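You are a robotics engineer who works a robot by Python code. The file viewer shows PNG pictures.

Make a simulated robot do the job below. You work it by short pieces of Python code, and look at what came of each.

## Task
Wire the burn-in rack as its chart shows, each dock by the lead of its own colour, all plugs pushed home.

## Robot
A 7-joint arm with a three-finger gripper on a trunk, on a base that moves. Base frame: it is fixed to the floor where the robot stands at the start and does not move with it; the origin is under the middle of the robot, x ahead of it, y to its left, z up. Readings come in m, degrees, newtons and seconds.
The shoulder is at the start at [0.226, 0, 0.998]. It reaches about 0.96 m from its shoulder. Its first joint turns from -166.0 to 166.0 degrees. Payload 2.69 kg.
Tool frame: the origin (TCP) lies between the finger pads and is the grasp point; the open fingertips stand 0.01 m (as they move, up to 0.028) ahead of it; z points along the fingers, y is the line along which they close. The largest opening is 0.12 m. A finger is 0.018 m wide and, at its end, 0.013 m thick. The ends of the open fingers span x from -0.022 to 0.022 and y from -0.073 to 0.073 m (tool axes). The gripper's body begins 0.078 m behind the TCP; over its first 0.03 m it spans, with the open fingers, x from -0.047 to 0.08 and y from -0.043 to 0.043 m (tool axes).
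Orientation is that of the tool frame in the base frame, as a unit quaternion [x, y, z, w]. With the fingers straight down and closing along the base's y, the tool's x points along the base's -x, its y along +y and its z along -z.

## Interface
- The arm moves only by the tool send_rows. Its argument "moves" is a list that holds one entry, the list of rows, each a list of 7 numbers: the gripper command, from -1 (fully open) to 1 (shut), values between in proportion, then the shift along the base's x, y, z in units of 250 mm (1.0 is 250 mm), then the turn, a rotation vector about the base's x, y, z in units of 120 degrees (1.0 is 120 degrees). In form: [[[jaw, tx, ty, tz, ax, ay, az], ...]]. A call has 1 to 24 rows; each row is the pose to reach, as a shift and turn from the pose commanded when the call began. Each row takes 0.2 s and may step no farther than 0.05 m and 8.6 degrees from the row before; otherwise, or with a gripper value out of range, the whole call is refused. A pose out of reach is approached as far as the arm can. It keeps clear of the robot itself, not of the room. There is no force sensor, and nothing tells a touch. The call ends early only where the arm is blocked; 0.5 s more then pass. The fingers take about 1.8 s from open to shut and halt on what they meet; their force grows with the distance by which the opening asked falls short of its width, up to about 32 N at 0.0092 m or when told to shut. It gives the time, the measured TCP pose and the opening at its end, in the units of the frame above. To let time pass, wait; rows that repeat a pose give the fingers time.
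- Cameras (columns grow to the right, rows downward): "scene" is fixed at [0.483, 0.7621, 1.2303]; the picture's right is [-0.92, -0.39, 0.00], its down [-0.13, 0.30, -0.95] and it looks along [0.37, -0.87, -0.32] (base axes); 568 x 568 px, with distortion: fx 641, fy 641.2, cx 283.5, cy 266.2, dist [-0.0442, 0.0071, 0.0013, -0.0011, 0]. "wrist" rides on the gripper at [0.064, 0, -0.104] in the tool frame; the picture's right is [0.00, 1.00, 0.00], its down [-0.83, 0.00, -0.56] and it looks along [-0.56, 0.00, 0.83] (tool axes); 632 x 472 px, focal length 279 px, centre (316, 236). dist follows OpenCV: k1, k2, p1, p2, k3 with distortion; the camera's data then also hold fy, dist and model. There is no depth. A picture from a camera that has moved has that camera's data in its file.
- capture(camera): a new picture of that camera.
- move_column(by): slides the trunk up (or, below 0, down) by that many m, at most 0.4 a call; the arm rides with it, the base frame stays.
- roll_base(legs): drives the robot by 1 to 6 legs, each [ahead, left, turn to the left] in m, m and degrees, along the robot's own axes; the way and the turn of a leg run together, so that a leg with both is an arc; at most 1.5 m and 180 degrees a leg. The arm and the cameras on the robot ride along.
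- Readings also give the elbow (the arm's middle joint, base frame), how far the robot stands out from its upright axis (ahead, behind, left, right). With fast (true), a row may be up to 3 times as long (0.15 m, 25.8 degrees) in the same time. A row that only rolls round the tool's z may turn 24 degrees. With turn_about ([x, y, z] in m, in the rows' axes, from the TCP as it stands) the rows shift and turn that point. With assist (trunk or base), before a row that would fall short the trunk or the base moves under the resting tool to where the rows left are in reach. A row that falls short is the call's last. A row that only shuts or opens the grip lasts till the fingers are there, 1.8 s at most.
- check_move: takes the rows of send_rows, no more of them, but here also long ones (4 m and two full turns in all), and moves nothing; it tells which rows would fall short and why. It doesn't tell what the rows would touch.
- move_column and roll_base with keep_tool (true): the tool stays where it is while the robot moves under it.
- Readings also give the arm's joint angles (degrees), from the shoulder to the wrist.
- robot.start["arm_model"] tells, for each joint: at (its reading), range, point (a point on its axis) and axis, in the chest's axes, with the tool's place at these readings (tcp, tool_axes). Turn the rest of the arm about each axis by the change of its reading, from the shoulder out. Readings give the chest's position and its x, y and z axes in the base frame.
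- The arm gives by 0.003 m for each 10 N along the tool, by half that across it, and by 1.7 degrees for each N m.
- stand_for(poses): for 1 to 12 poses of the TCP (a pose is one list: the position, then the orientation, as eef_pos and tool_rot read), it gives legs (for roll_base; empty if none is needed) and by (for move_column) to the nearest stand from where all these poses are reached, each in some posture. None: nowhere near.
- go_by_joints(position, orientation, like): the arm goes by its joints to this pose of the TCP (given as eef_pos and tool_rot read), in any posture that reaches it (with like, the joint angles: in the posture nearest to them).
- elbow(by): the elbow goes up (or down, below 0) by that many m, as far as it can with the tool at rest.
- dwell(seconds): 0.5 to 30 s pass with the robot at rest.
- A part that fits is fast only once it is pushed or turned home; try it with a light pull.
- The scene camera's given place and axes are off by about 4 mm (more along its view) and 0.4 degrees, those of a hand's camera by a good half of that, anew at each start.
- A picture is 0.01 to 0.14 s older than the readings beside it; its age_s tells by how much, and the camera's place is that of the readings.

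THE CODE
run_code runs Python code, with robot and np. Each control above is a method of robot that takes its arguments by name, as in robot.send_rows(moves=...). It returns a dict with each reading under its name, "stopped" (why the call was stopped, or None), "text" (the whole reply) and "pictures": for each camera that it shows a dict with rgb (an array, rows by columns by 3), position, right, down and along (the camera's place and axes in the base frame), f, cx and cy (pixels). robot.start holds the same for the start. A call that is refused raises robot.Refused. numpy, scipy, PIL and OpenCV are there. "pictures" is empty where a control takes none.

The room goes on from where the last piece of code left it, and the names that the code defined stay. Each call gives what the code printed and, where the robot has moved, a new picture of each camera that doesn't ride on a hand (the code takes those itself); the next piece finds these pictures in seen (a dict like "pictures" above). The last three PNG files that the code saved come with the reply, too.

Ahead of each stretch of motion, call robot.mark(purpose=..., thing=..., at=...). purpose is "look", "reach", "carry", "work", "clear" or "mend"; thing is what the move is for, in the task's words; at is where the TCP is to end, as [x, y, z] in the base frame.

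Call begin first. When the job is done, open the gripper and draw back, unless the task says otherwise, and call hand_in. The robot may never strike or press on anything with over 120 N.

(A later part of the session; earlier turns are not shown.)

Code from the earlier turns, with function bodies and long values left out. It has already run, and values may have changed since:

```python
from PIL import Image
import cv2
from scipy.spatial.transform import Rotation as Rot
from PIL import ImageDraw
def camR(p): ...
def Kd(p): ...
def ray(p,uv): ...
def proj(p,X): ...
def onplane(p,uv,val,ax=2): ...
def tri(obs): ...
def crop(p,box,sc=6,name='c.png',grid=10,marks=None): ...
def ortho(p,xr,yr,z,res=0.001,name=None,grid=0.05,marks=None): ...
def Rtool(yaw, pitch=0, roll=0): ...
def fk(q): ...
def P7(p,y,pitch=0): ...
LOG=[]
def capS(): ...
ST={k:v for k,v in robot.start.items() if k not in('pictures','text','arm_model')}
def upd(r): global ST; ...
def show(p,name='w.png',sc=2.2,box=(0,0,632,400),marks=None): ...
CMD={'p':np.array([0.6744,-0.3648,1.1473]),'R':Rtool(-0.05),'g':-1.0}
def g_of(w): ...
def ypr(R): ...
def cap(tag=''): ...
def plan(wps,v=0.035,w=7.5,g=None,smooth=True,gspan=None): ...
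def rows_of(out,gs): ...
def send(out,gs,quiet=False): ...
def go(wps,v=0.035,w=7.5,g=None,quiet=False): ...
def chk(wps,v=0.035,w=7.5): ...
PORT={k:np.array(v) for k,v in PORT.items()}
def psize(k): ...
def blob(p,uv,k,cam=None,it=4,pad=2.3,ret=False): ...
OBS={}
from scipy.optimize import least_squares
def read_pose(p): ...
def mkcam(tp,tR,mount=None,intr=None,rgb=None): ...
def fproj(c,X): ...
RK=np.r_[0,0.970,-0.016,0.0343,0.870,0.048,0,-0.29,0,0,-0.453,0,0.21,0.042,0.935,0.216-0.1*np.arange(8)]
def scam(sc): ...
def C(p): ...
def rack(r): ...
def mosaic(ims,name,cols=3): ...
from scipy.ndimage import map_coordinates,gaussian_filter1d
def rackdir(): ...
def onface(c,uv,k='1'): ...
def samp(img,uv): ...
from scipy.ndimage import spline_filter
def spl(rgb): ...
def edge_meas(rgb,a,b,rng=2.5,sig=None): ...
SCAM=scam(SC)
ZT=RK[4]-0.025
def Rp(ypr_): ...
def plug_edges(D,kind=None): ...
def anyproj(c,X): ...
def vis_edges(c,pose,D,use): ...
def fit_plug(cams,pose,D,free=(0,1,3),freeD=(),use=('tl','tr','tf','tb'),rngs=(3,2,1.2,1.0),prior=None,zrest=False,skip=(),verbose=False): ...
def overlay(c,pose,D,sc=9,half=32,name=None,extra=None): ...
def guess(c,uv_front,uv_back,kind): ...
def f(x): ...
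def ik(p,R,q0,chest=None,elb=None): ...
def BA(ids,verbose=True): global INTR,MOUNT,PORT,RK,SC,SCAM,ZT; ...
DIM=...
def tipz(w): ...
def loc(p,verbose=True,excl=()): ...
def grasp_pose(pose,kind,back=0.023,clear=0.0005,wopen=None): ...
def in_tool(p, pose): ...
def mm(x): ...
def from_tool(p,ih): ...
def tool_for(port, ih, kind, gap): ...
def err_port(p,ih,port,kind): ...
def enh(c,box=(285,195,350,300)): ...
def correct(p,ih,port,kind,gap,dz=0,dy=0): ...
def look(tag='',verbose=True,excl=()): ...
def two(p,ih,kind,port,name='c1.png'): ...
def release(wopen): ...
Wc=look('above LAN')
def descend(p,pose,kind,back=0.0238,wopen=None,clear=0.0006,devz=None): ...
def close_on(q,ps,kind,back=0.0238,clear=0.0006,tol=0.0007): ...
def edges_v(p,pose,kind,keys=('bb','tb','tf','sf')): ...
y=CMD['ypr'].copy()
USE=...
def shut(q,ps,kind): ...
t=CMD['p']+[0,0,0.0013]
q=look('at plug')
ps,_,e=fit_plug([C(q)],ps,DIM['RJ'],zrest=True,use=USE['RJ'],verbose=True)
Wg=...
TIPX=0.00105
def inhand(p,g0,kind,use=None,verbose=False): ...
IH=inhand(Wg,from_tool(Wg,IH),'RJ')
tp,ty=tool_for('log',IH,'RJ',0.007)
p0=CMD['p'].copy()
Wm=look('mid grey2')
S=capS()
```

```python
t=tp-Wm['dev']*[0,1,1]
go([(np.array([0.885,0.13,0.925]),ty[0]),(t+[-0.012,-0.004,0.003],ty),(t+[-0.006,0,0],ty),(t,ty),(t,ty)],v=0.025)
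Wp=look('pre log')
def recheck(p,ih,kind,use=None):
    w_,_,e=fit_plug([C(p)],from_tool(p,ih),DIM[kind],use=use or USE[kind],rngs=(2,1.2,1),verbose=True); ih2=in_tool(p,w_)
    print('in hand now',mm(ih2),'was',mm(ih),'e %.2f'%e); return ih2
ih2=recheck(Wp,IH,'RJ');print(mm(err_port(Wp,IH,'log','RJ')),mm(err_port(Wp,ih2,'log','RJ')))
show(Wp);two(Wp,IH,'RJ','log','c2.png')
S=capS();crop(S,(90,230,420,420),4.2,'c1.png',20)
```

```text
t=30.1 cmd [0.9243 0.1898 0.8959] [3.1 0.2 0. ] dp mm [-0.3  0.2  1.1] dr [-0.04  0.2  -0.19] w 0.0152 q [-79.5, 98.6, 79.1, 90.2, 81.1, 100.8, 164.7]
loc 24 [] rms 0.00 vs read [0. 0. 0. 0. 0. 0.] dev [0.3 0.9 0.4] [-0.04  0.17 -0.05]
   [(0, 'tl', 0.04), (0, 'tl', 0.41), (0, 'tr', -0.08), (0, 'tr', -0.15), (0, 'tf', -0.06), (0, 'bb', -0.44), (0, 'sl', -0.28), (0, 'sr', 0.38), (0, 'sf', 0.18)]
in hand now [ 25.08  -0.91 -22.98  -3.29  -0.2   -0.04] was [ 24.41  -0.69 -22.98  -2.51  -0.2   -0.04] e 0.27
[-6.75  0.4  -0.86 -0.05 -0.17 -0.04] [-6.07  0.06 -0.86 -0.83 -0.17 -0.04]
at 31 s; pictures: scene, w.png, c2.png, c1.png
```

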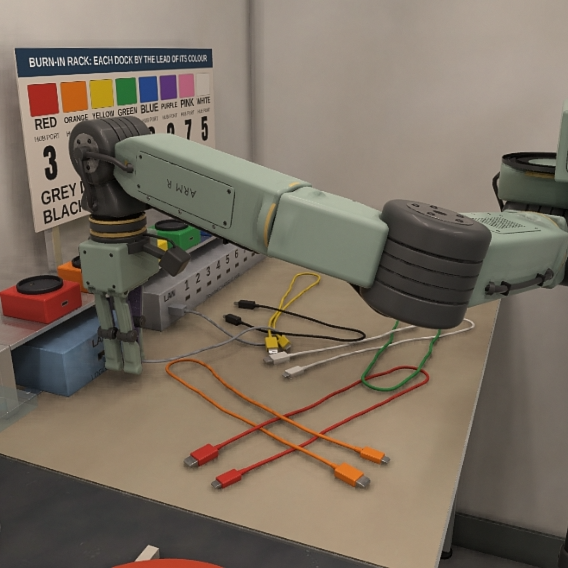

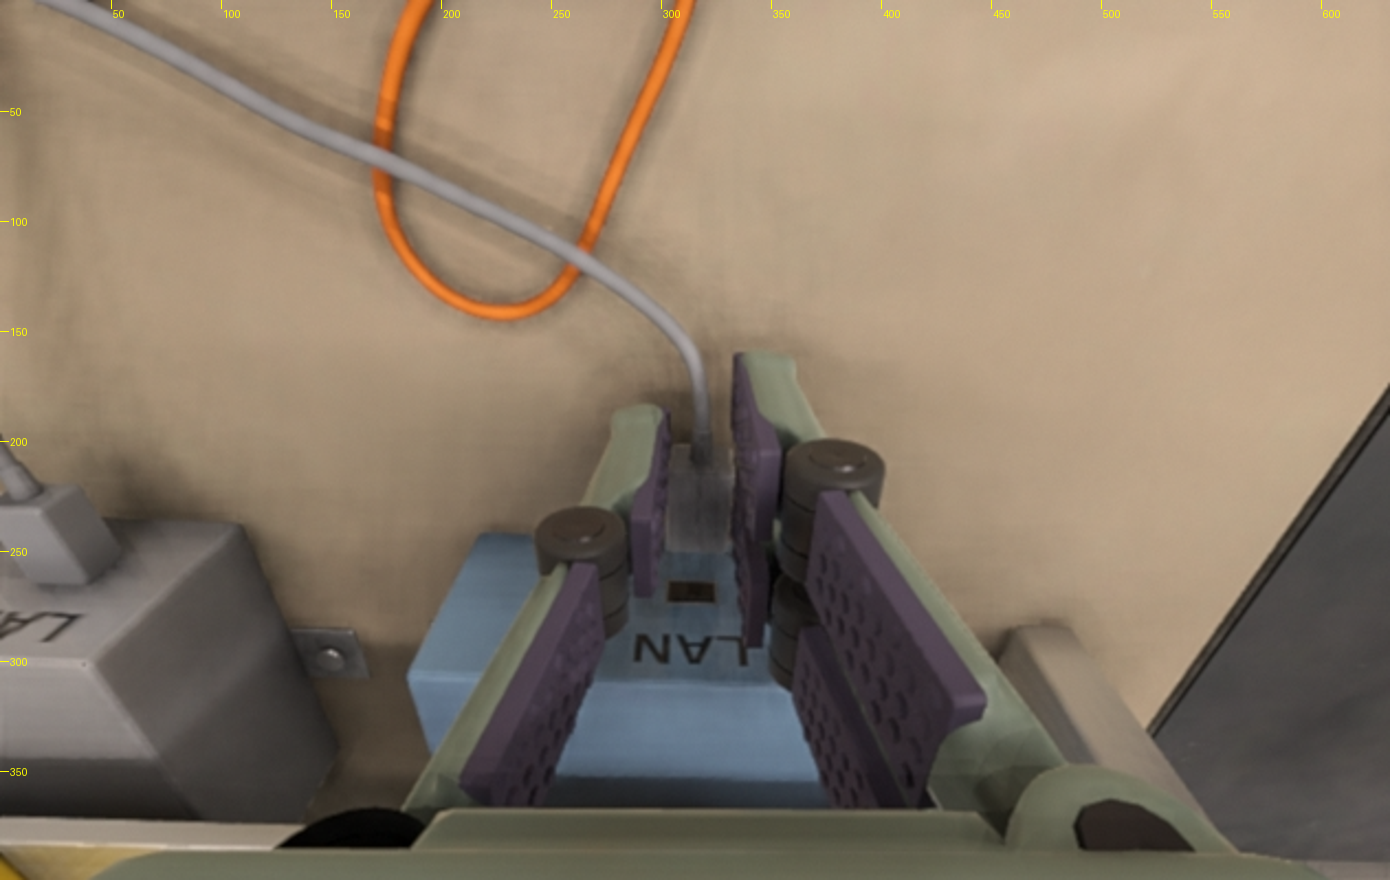

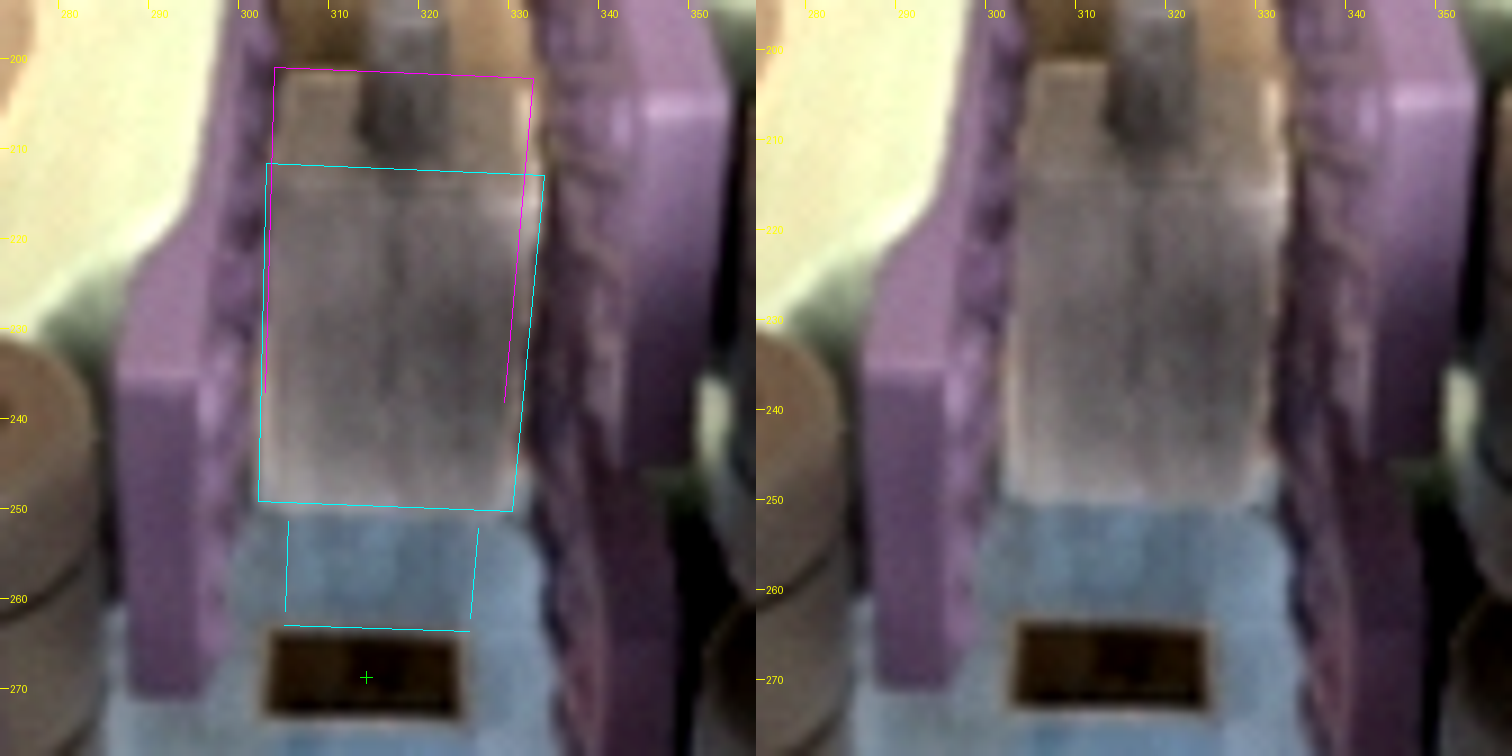

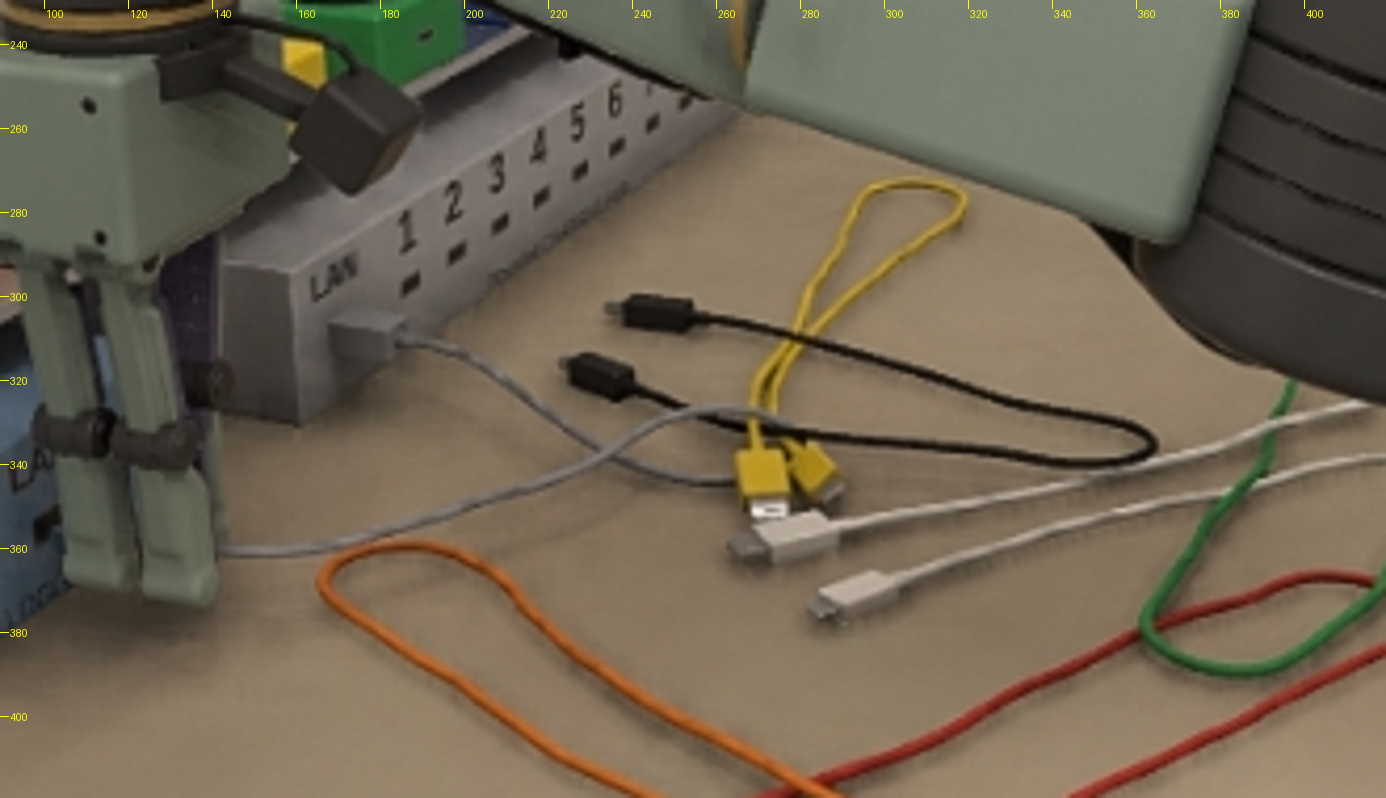

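```python
def facepts(k,a0,a1,z0,z1,res=0.0004):
    n,l=rackdir(); A,Z=np.meshgrid(np.arange(a1,a0,-res),np.arange(z1,z0,-res))
    return PORT[k]+A[...,None]*l+Z[...,None]*np.array([0,0,1.])
def face_img(p,k,a0,a1,z0,z1,res=0.0004):
    uv=fproj(C(p),facepts(k,a0,a1,z0,z1,res)).astype('f4')
    return cv2.remap(p['rgb'],uv[...,0],uv[...,1],cv2.INTER_CUBIC)
ims=[]
for i in (2,3,4,6,16,17,23):
    im=Image.fromarray(face_img(LOG[i],'1',-0.52,0.28,-0.028,0.036,0.0005)); d=ImageDraw.Draw(im); d.text((2,2),str(i),fill=(255,255,0))
    for a in np.arange(-0.5,0.28,0.05): d.text(((0.28-a)/0.0005,115),'|%.2f'%a,fill=(255,255,0))
    ims.append(im)
mosaic(ims,'c1.png',1)
```

```text
at 31 s; pictures: c1.png
```

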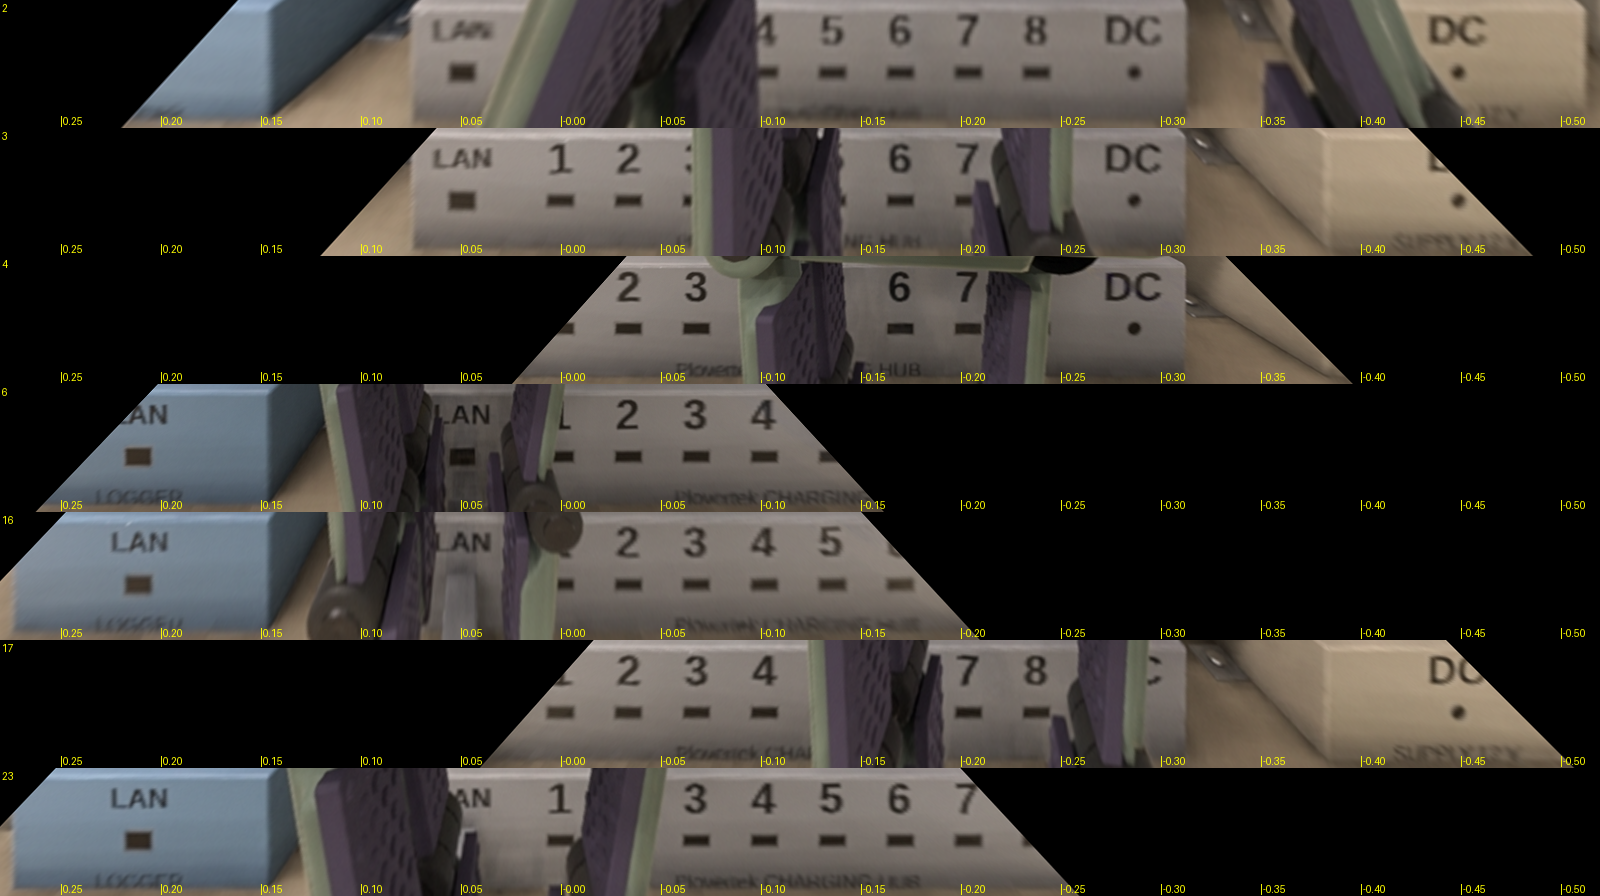

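```python
PATCH={}
def addpatch(name,k,a0,a1,z0,z1,ref): PATCH[name]=dict(k=k,box=(a0,a1,z0,z1),ref=ref)
for k,r_ in zip('12345678',(3,6,6,6,23,4,17,17)): addpatch('d'+k,k,-0.009,0.009,0.011,0.030,r_)
for k,r_ in (('DC',4),('sup',2)):
    addpatch(k+'D',k,-0.001,0.017,0.011,0.030,r_);addpatch(k+'C',k,-0.017,0.001,0.011,0.030,r_)
for k,r_ in (('LAN',3),('log',23)):
    addpatch(k+'L',k,0.005,0.016,0.013,0.028,r_);addpatch(k+'A',k,-0.005,0.006,0.013,0.028,r_);addpatch(k+'N',k,-0.016,-0.004,0.013,0.028,r_)
addpatch('logport','log',-0.009,0.009,-0.002,0.009,23)
_G={}
def gray(p):
    if p['idx'] not in _G: _G[p['idx']]=spline_filter(np.log(p['rgb'].astype(float).mean(2)+25),3)
    return _G[p['idx']]
def patch_obs(p,c,name):
    P=PATCH[name]; X=facepts(P['k'],*P['box'],res=0.0006); ref=LOG[P['ref']]; X=X.reshape(-1,3)
    u0=fproj(C(ref),X); u=fproj(c,X); ctr=X.mean(0)
    if np.dot(ctr-c['position'],c['along'])<0.03 or c['position'][0]>ctr[0]-0.02: return None
    if u[:,0].min()<3 or u[:,0].max()>628 or u[:,1].max()>366 or u[:,1].min()<3: return None
    T=map_coordinates(gray(ref),[u0[:,1],u0[:,0]],order=3,prefilter=False); G=gray(p)
    B=np.c_[np.ones(len(X)),(X-ctr)[:,1:]*100]; Q=np.linalg.qr(B)[0]
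    T=T-Q@(Q.T@T); T/=np.linalg.norm(T)
    def res(d):
        I=map_coordinates(G,[u[:,1]+d[1],u[:,0]+d[0]],order=3,prefilter=False,mode='nearest'); I=I-Q@(Q.T@I); return I/(np.linalg.norm(I)+1e-9)-T
    best=min(((np.sum(res((a,b))**2),(a,b)) for a in range(-3,4) for b in range(-3,4)))
    s=least_squares(res,np.array(best[1],float),diff_step=None,x_scale=1.0)
    ncc=1-s.cost
    return ctr,fproj(c,ctr)+s.x,ncc
def loc(p,verbose=True,excl=()):
    a,R,_=read_pose(p); c=mkcam(a,R); obs={};XX={}
    for k,X in PORT.items():
        if k in excl: continue
        if np.dot(X-c['position'],c['along'])<0.03 or c['position'][0]>X[0]-0.02: continue
        uv=fproj(c,X)
        if not(8<uv[0]<624 and 8<uv[1]<366): continue
        b=blob(p,uv,k,cam=c)
        if b and b[1]>25 and b[2]<0.055*b[1]+0.5 and 0.7<b[3]<1.55 and np.linalg.norm(b[0]-uv)<4: obs[k]=b[0];XX[k]=X
    for nm in PATCH:
        if nm in excl: continue
        r=patch_obs(p,c,nm)
        if r and r[2]>0.88: obs[nm]=r[1];XX[nm]=r[0]
    d=np.zeros(6);drop=[];sd=np.r_[.5,.5,.5,.1,.1,.1]
    while obs:
        ks=list(obs);X=np.array([XX[k] for k in ks]);U=np.array([obs[k] for k in ks]);sg=np.array([0.07 if k in PORT else 0.1 for k in ks])[:,None]
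        def f(d): return np.r_[((fproj(mkcam(a+d[:3]*1e-3,Rot.from_rotvec(d[3:],degrees=True)*R),X)-U)/sg).ravel(),d[:3]/0.5,d[3:]/0.1]
        s=least_squares(f,np.zeros(6),loss='soft_l1',f_scale=2); e=np.linalg.norm(s.fun[:-6].reshape(-1,2)*sg,axis=1); d=s.x
        if e.max()<0.3: sd=np.sqrt(np.diag(np.linalg.inv(s.jac.T@s.jac))); break
        drop.append(ks[int(e.argmax())]); del obs[drop[-1]]; d=np.zeros(6)
    p['tp']=a+d[:3]*1e-3;p['tR']=Rot.from_rotvec(d[3:],degrees=True)*R;OBS[p['idx']]={k:v for k,v in obs.items() if k in PORT}
    p['dev']=p['tp']-p['cp'];p['devR']=p['tR']*p['cR'].inv();p['nobs']=len(obs)
    if verbose: print('loc',p['idx'],' '.join(obs),'| drop',drop,'rms %.2f'%(np.sqrt((e**2).mean()) if obs else 0),'sd',sd[:3].round(2),'vs read',d.round(2),'dev',(p['dev']*1000).round(1),p['devR'].as_rotvec(degrees=True).round(2))
    return p
for i in (12,15,22,24): loc(LOG[i])
for nm in ('LANL','LANA','logL','logA','logN','logport'): print(nm,patch_obs(Wp,C(Wp),nm))
print(mm(err_port(Wp,IH,'log','RJ')),mm(err_port(Wp,ih2,'log','RJ')), mm(err_port(LOG[15],np.array([0.02256,-0.00016,-0.02279,-1.26,0,0]),'LAN','RJ')))
```

```text
loc 12 2 3 4 log d3 logport | drop ['d2', 'd1', 'LANA'] rms 0.07 sd [0.04 0.07 0.05] vs read [ 0.11 -0.28  0.52  0.03 -0.03 -0.04] dev [-1.5 -0.3  1.8] [ 0.11 -0.05  0.02]
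loc 15 2 3 4 log d2 d3 | drop ['d1', 'LANA', '1'] rms 0.05 sd [0.04 0.06 0.04] vs read [-0.61  0.23 -0.63  0.07 -0.06  0.06] dev [ 2.1 -0.1  0.4] [ 0.13 -0.55  0.09]
loc 22 3 4 7 8 DC | drop [] rms 0.04 sd [0.06 0.06 0.13] vs read [ 0.76 -0.12  0.74  0.06 -0.03 -0.  ] dev [0.4 0.9 3. ] [ 0.03 -0.21  0.23]
loc 24 logA logN | drop ['logport'] rms 0.09 sd [0.34 0.08 0.34] vs read [-0.16 -0.35  0.21 -0.01 -0.01 -0.01] dev [0.1 0.5 0.6] [-0.05  0.16 -0.06]
LANL None
LANA None
logL (array([0.9667, 0.2015, 0.8947]), array([334.2606, 294.7004]), np.float64(0.5969438156743166))
logA (array([0.9668, 0.1915, 0.8947]), array([315.6921, 294.0165]), np.float64(0.9089459895004453))
logN (array([0.9669, 0.1809, 0.8947]), array([295.9428, 293.3043]), np.float64(0.9139097339119611))
logport (array([0.9668, 0.1912, 0.8778]), array([314.6672, 272.7056]), np.float64(0.9655560218009909))
[-6.92  0.05 -0.64 -0.06 -0.16 -0.04] [-6.24 -0.29 -0.64 -0.83 -0.16 -0.04] [10.4   0.29  0.15  0.17  0.55  0.12]
at 31 s; pictures: none, as the robot has not moved
```

```python
IH=(IH+ih2)/2
n,l=rackdir();y=CMD['ypr'].copy()
t=CMD['p']+0.0052*n+[0,0,0.0004]
go([(t-0.0025*n,y),(t,y),(t,y)])
Wp2=look('near log');print(mm(err_port(Wp2,IH,'log','RJ')))
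two(Wp2,IH,'RJ','log')
```

```text
t=31.6 cmd [0.9295 0.1898 0.8963] [3.1 0.2 0. ] dp mm [-1.  -0.7  0.9] dr [-0.04  0.2  -0.19] w 0.0152 q [-78.7, 98.7, 79.2, 89.3, 81.2, 100.7, 164.8]
loc 25 logA logN | drop [] rms 0.14 sd [0.35 0.08 0.36] vs read [ 0.14  0.13  0.56 -0.02 -0.01  0.03] dev [-0.6 -0.1  1.1] [-0.05  0.13 -0.04]
[-2.08 -0.71  0.25 -0.43 -0.13 -0.05]
at 32 s; pictures: scene, c1.png
```

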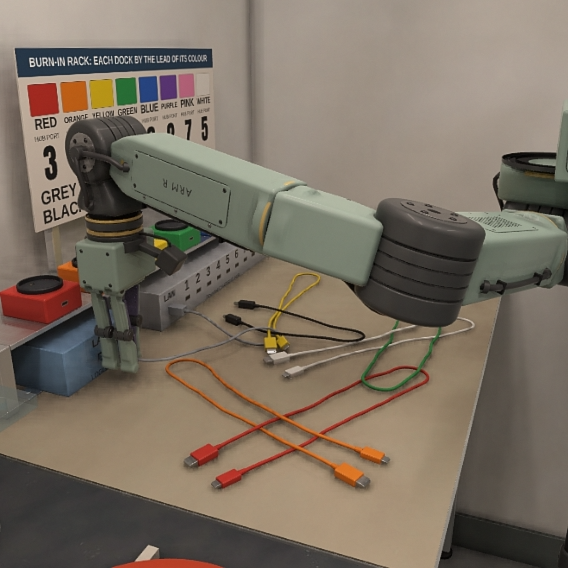

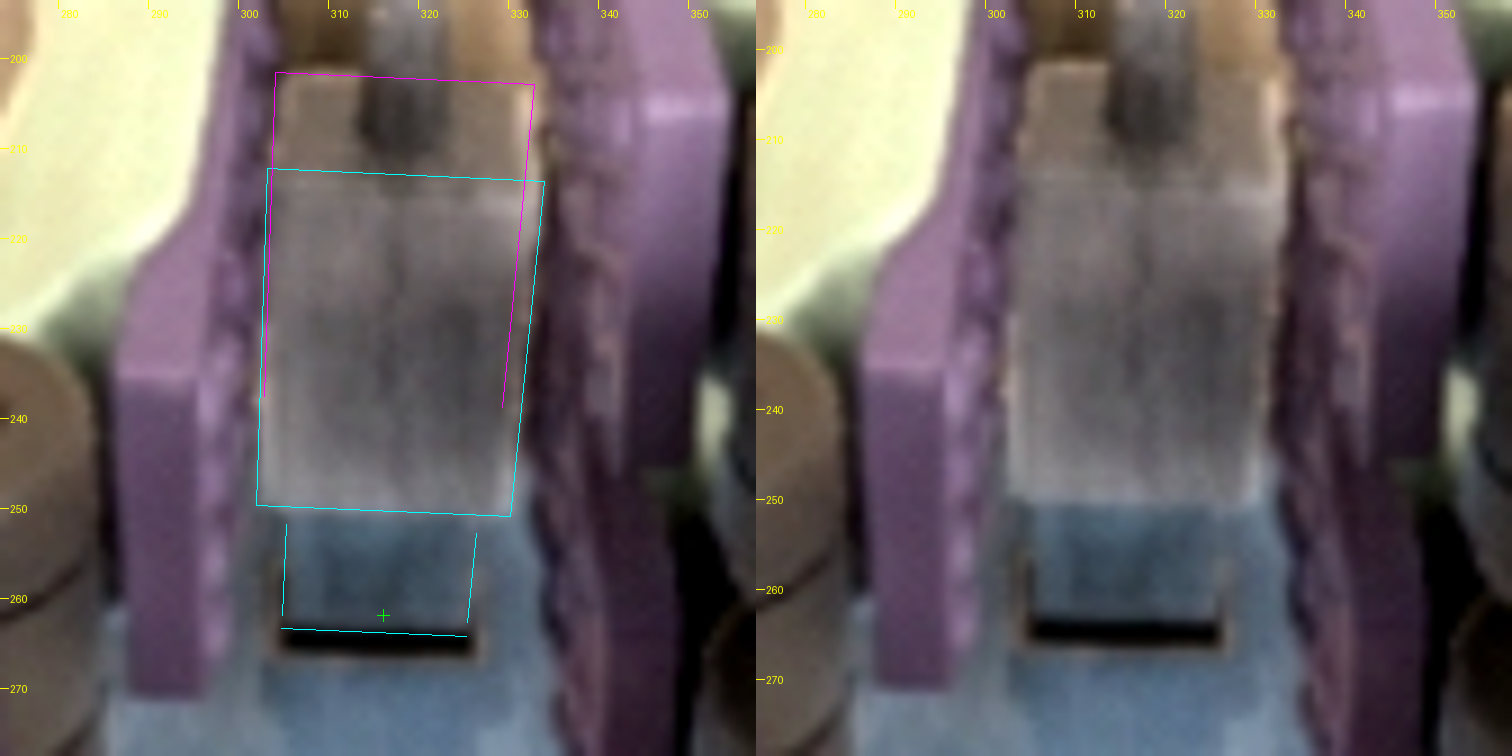

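```python
robot.mark(purpose='work',thing='grey lead into logger',at=list(map(float,tool_for('log',IH,'RJ',-0.011)[0])))
t=CMD['p']+0.0175*n
go([(t,y),(t,y)],v=0.003)
Wa=look('pushed');print(mm(err_port(Wa,IH,'log','RJ')))
ih2=recheck(Wa,IH,'RJ',('tl','tr','tf','bb'))
two(Wa,IH,'RJ','log')
```

```text
t=33.0 cmd [0.947  0.19   0.8963] [3.1 0.2 0. ] dp mm [-5.9  0.7  1. ] dr [-0.17  0.77 -0.3 ] w 0.0152 q [-76.1, 98.9, 79.9, 85.8, 81.5, 101.2, 165.8]
loc 26 logA | drop [] rms 0.02 sd [0.35 0.07 0.42] vs read [ 0.4  -1.15  0.28 -0.   -0.01 -0.01] dev [-4.7  0.1  0.9] [-0.19  0.66 -0.14]
[11.09 -0.62 -0.23 -0.53 -0.66 -0.19]
   [(0, 'tl', 0.1), (0, 'tl', 0.15), (0, 'tr', -0.11), (0, 'tr', -0.14), (0, 'tf', 0.03), (0, 'bb', -0.05)]
in hand now [ 25.25  -0.66 -22.97  -2.12  -0.2   -0.05] was [ 24.75  -0.8  -22.98  -2.9   -0.2   -0.04] e 0.11
at 33 s; pictures: scene, c1.png
```

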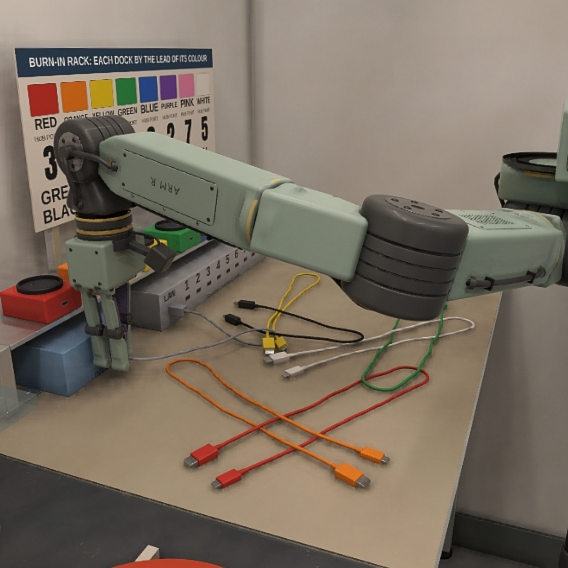

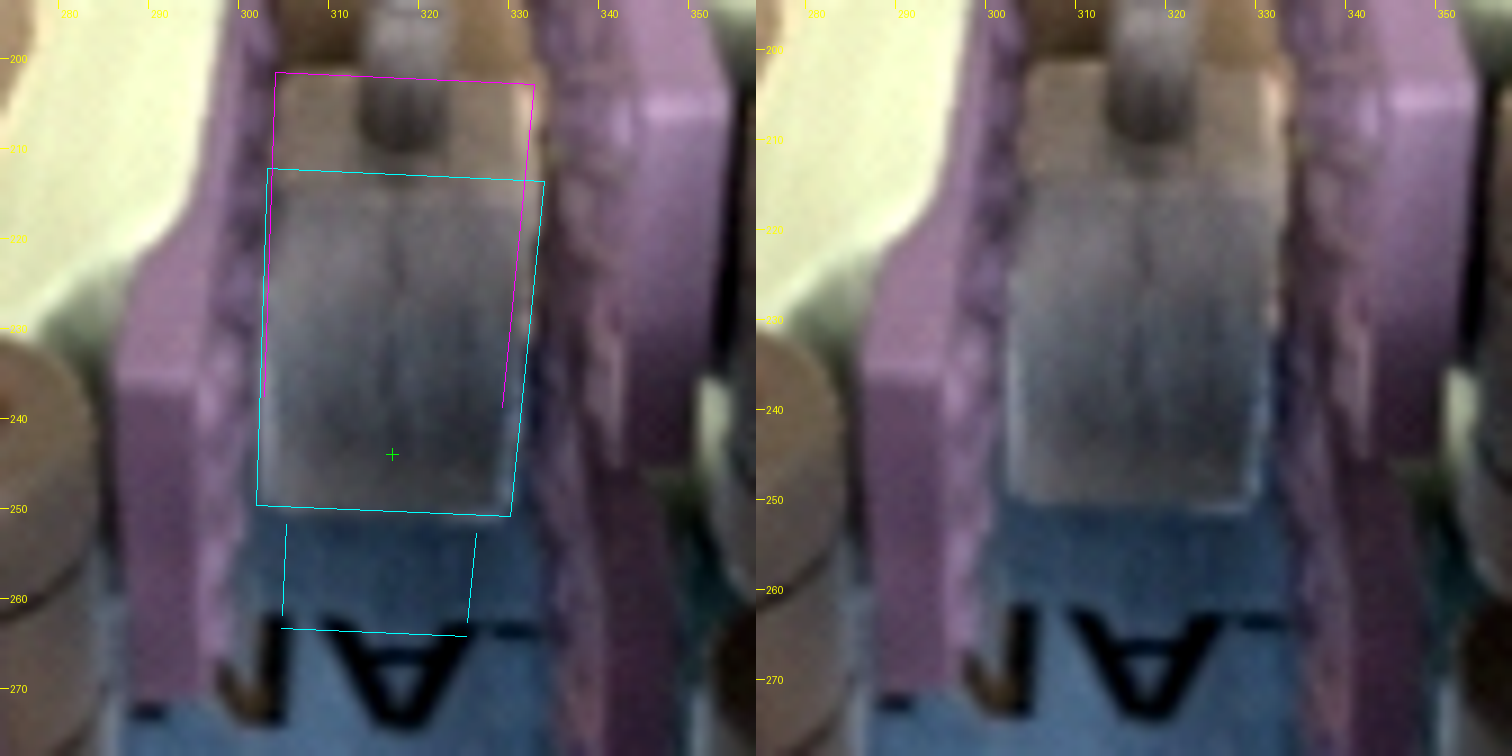

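```python
t=CMD['p']-0.0078*n
go([(t,y),(t,y),(t,y)],v=0.004)
Wb=look('pull');print(mm(err_port(Wb,IH,'log','RJ')))
held=err_port(Wb,IH,'log','RJ')[0]>err_port(Wa,IH,'log','RJ')[0]-0.0008
print('held',held)
if held:
    p0=CMD['p'].copy()
    robot.mark(purpose='clear',thing='grey lead',at=list(map(float,p0+[-0.01,0,0.05])))
    release(0.025)
    go([(p0+[-0.004,0,0.018],y),(p0+[-0.012,-0.005,0.05],y)],v=0.03,quiet=True)
    Wd=look('above log');show(Wd,'w1.png')
    ims=[]
    for p,k in ((Wc,'LAN'),(Wd,'log')):
        loc(p)
        g0=np.r_[PORT[k],np.degrees(RK[0]),0,0]
        q_,_,e=fit_plug([C(p)],g0,DIM['RJ'],use=('tl','tr','tf','bb'),verbose=True);print(k,mm(np.r_[q_[:3]-PORT[k],q_[3:]]),edges_v(p,g0,'RJ',('bb','tf')))
        ims.append(overlay(enh(C(p),(290,170,350,240)),g0,DIM['RJ'],10,35))
    mosaic(ims,'c1.png',2)
    S=capS();crop(S,(80,280,220,390),9,'c2.png',20)
```

```text
t=33.9 cmd [0.9392 0.1899 0.8963] [3.1 0.2 0. ] dp mm [2.3 0.6 0.7] dr [-0.03 -0.26 -0.19] w 0.0152 q [-77.1, 98.8, 79.5, 87.3, 81.8, 100.2, 165.2]
loc 27 logA | drop [] rms 0.01 sd [0.33 0.07 0.38] vs read [-0.02 -0.87 -0.06 -0.    0.   -0.01] dev [ 3.  -0.  -0.1] [-0.02 -0.31 -0.08]
[11.34 -0.67 -0.59 -0.47  0.31 -0.02]
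held True
loc 28 red orange LANL LANA LANN | drop ['1', 'logN', 'logA'] rms 0.14 sd [0.13 0.1  0.17] vs read [ 0.35 -0.04  0.15 -0.29  0.1  -0.33] dev [-0.1  1.3  0.4] [-0.45  0.13 -0.2 ]
loc 16 2 3 4 5 6 log yellow green d2 d3 d5 logL logA logN logport | drop ['LANN', 'LANA'] rms 0.12 sd [0.06 0.04 0.04] vs read [-0.93  0.32 -0.01  0.01  0.01 -0.03] dev [-0.7  1.5  1.1] [-0.04 -0.14  0.13]
   [(0, 'tl', -0.89), (0, 'tl', -0.17), (0, 'tr', 0.19), (0, 'tr', 0.34), (0, 'tf', -0.01), (0, 'bb', 0.08)]
LAN [-0.4   0.76  0.    1.17  0.    0.  ] {'bb': array([186.42,   4.31]), 'tf': array([222.33,  14.54])}
loc 28 red orange LANL LANA LANN | drop ['1', 'logN', 'logA'] rms 0.14 sd [0.13 0.1  0.17] vs read [ 0.35 -0.04  0.15 -0.29  0.1  -0.33] dev [-0.1  1.3  0.4] [-0.45  0.13 -0.2 ]
   [(0, 'tl', -0.04), (0, 'tl', 0.01), (0, 'tr', 0.04), (0, 'tr', -0.01), (0, 'tf', 0.09), (0, 'bb', -0.36)]
log [-0.24 -0.18  0.    3.02  0.    0.  ] {'bb': array([189.37,   9.58]), 'tf': array([225.38,  28.04])}
at 36 s; pictures: scene, w1.png, c1.png, c2.png
```

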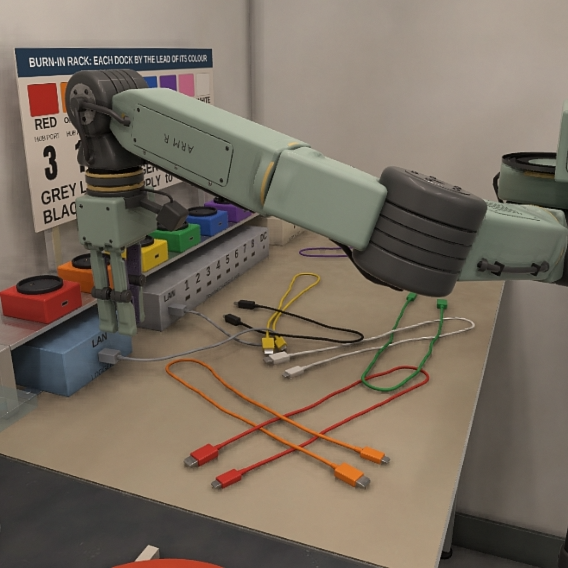

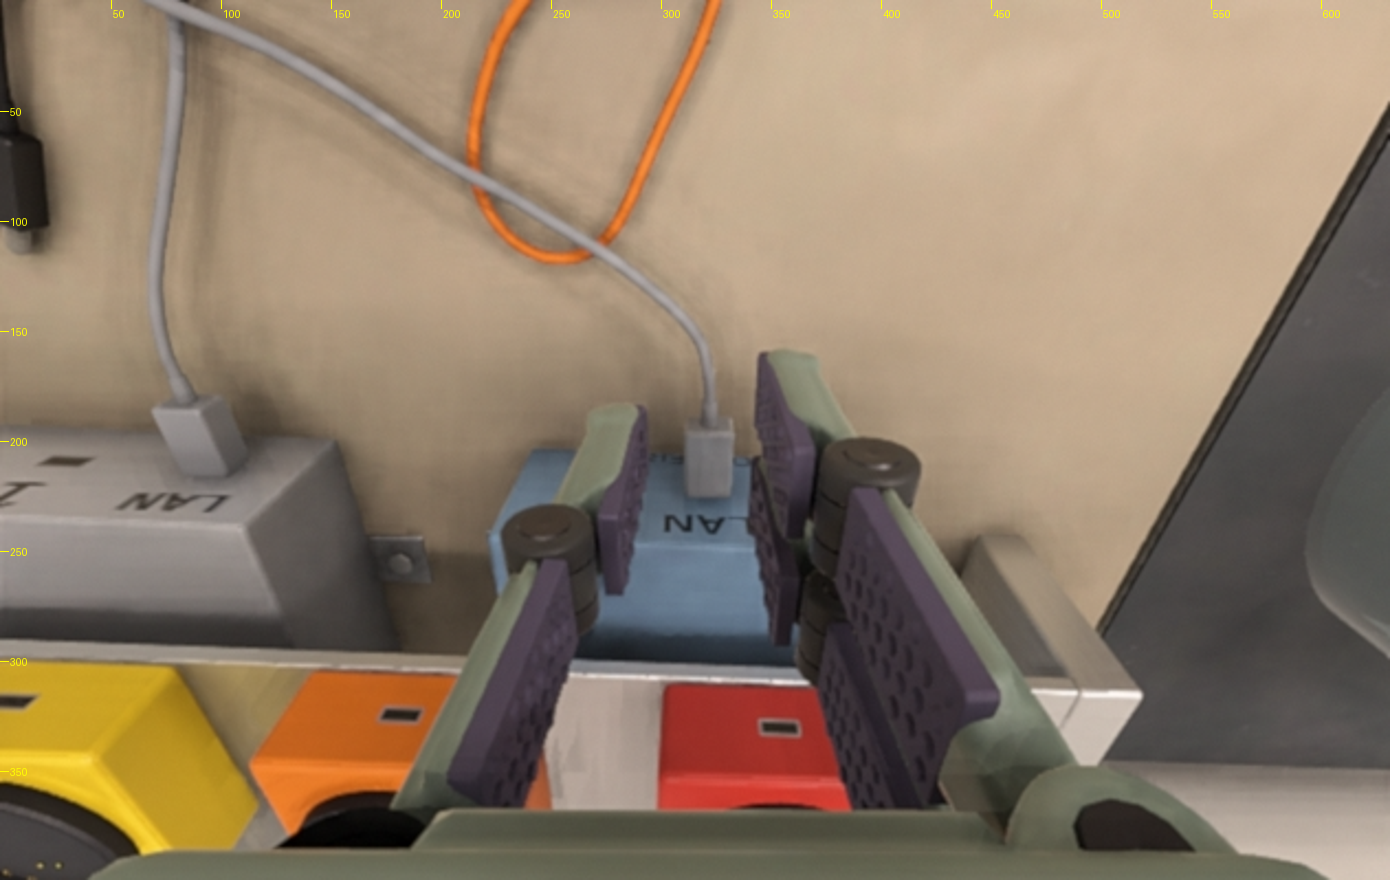

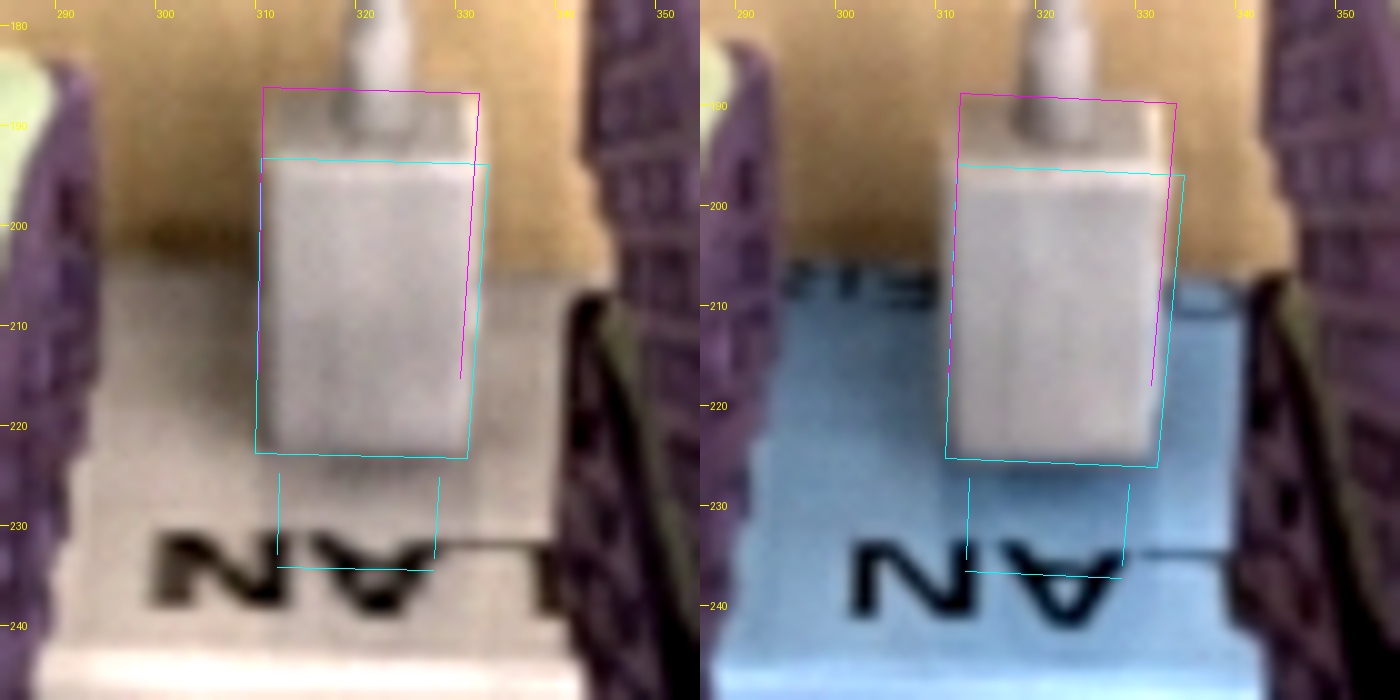

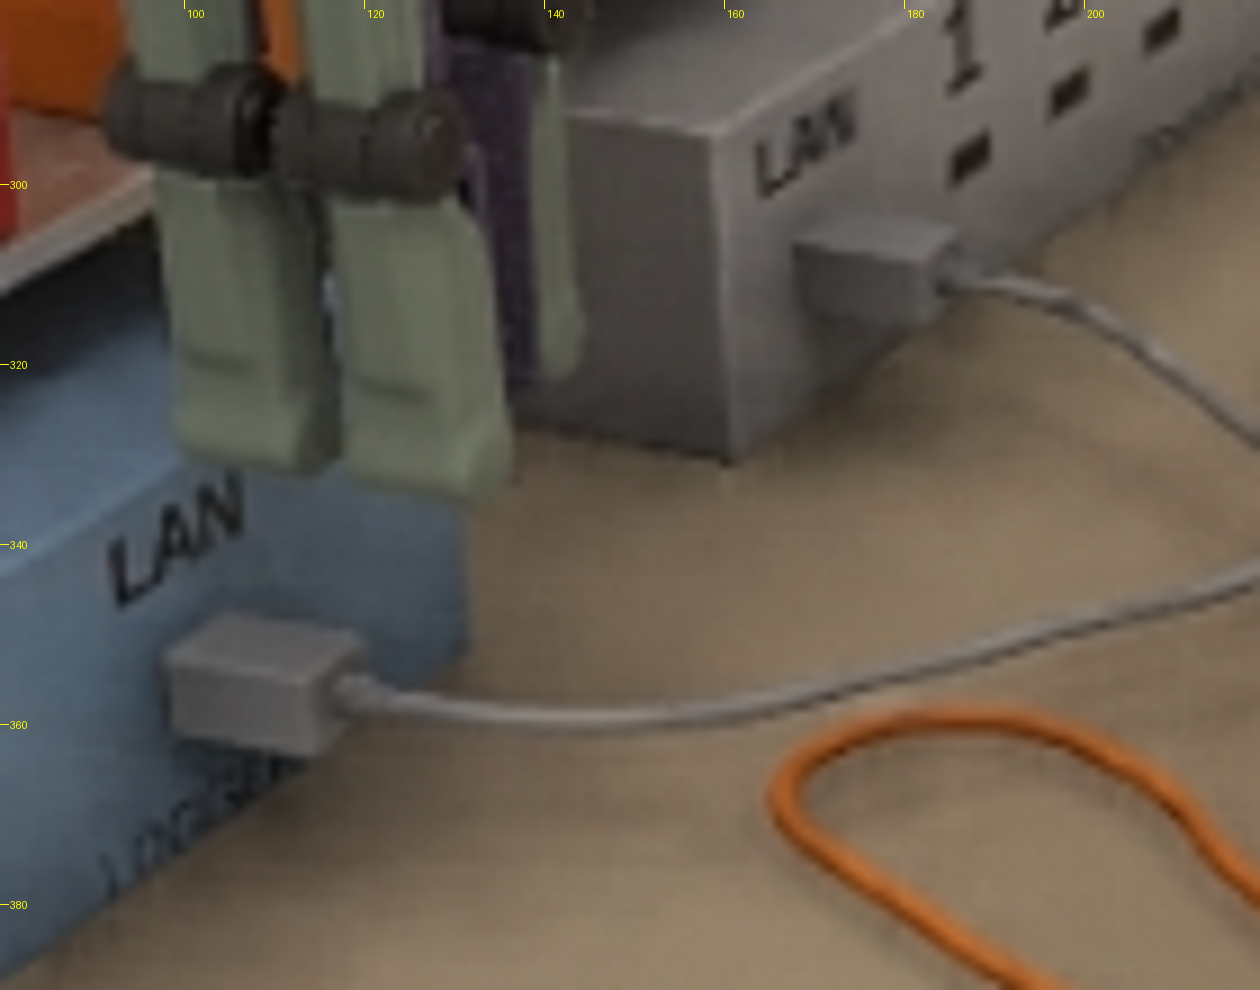

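```python
for nm in ('LANL','LANA','LANN'): PATCH.pop(nm)
loc(Wd)
def sc(S):
    d=dict(SCAM);d['rgb']=S['rgb'];return d
SS=sc(S)
ortho(SS,(0.52,1.0),(-0.35,0.3),ZT+0.004,0.0005,'o1.png')
B1=guess(SS,(238,300.5),(254,301.5),'DC');B2=guess(SS,(225,315),(240,318),'DC');print(B1,B2)
gp,gy,wo=grasp_pose(B1,'DC')
robot.mark(purpose='reach',thing='black lead',at=list(map(float,gp)))
go([(gp+[-0.005,0.05,0.10],gy),(gp+[-0.005,0,0.085],gy)],v=0.04,g=g_of(0.03))
Wh=look('hover black1');show(Wh,'w2.png')
```

```text
loc 28 1 red orange | drop ['logN', 'logA'] rms 0.01 sd [0.1  0.07 0.14] vs read [ 0.19 -0.37  0.2  -0.02  0.03 -0.11] dev [-0.3  1.   0.4] [-0.18  0.05  0.02]
len 0.0256
len 0.0256
[ 0.9077 -0.0697  0.8544 13.0116  0.      0.    ] [ 0.8994 -0.0102  0.8544 -3.5361  0.      0.    ]
t=38.1 cmd [ 0.8803 -0.0749  0.9623] [13.  0.  0.] dp mm [-2.4 -2.2  0.9] dr [ 0.24 -0.09 -0.15] w 0.03 q [-66.9, 111.4, 71.8, 113.4, 63.1, 97.1, 115.3]
loc 29 2 5 6 7 8 green blue d5 d6 logL logA | drop ['d7', 'd8', 'd2'] rms 0.10 sd [0.1  0.06 0.1 ] vs read [ 1.17  0.09 -0.11  0.05 -0.04  0.05] dev [-0.9 -2.5  0.2] [ 0.25 -0.11  0.05]
at 38 s; pictures: scene, o1.png, w2.png
```

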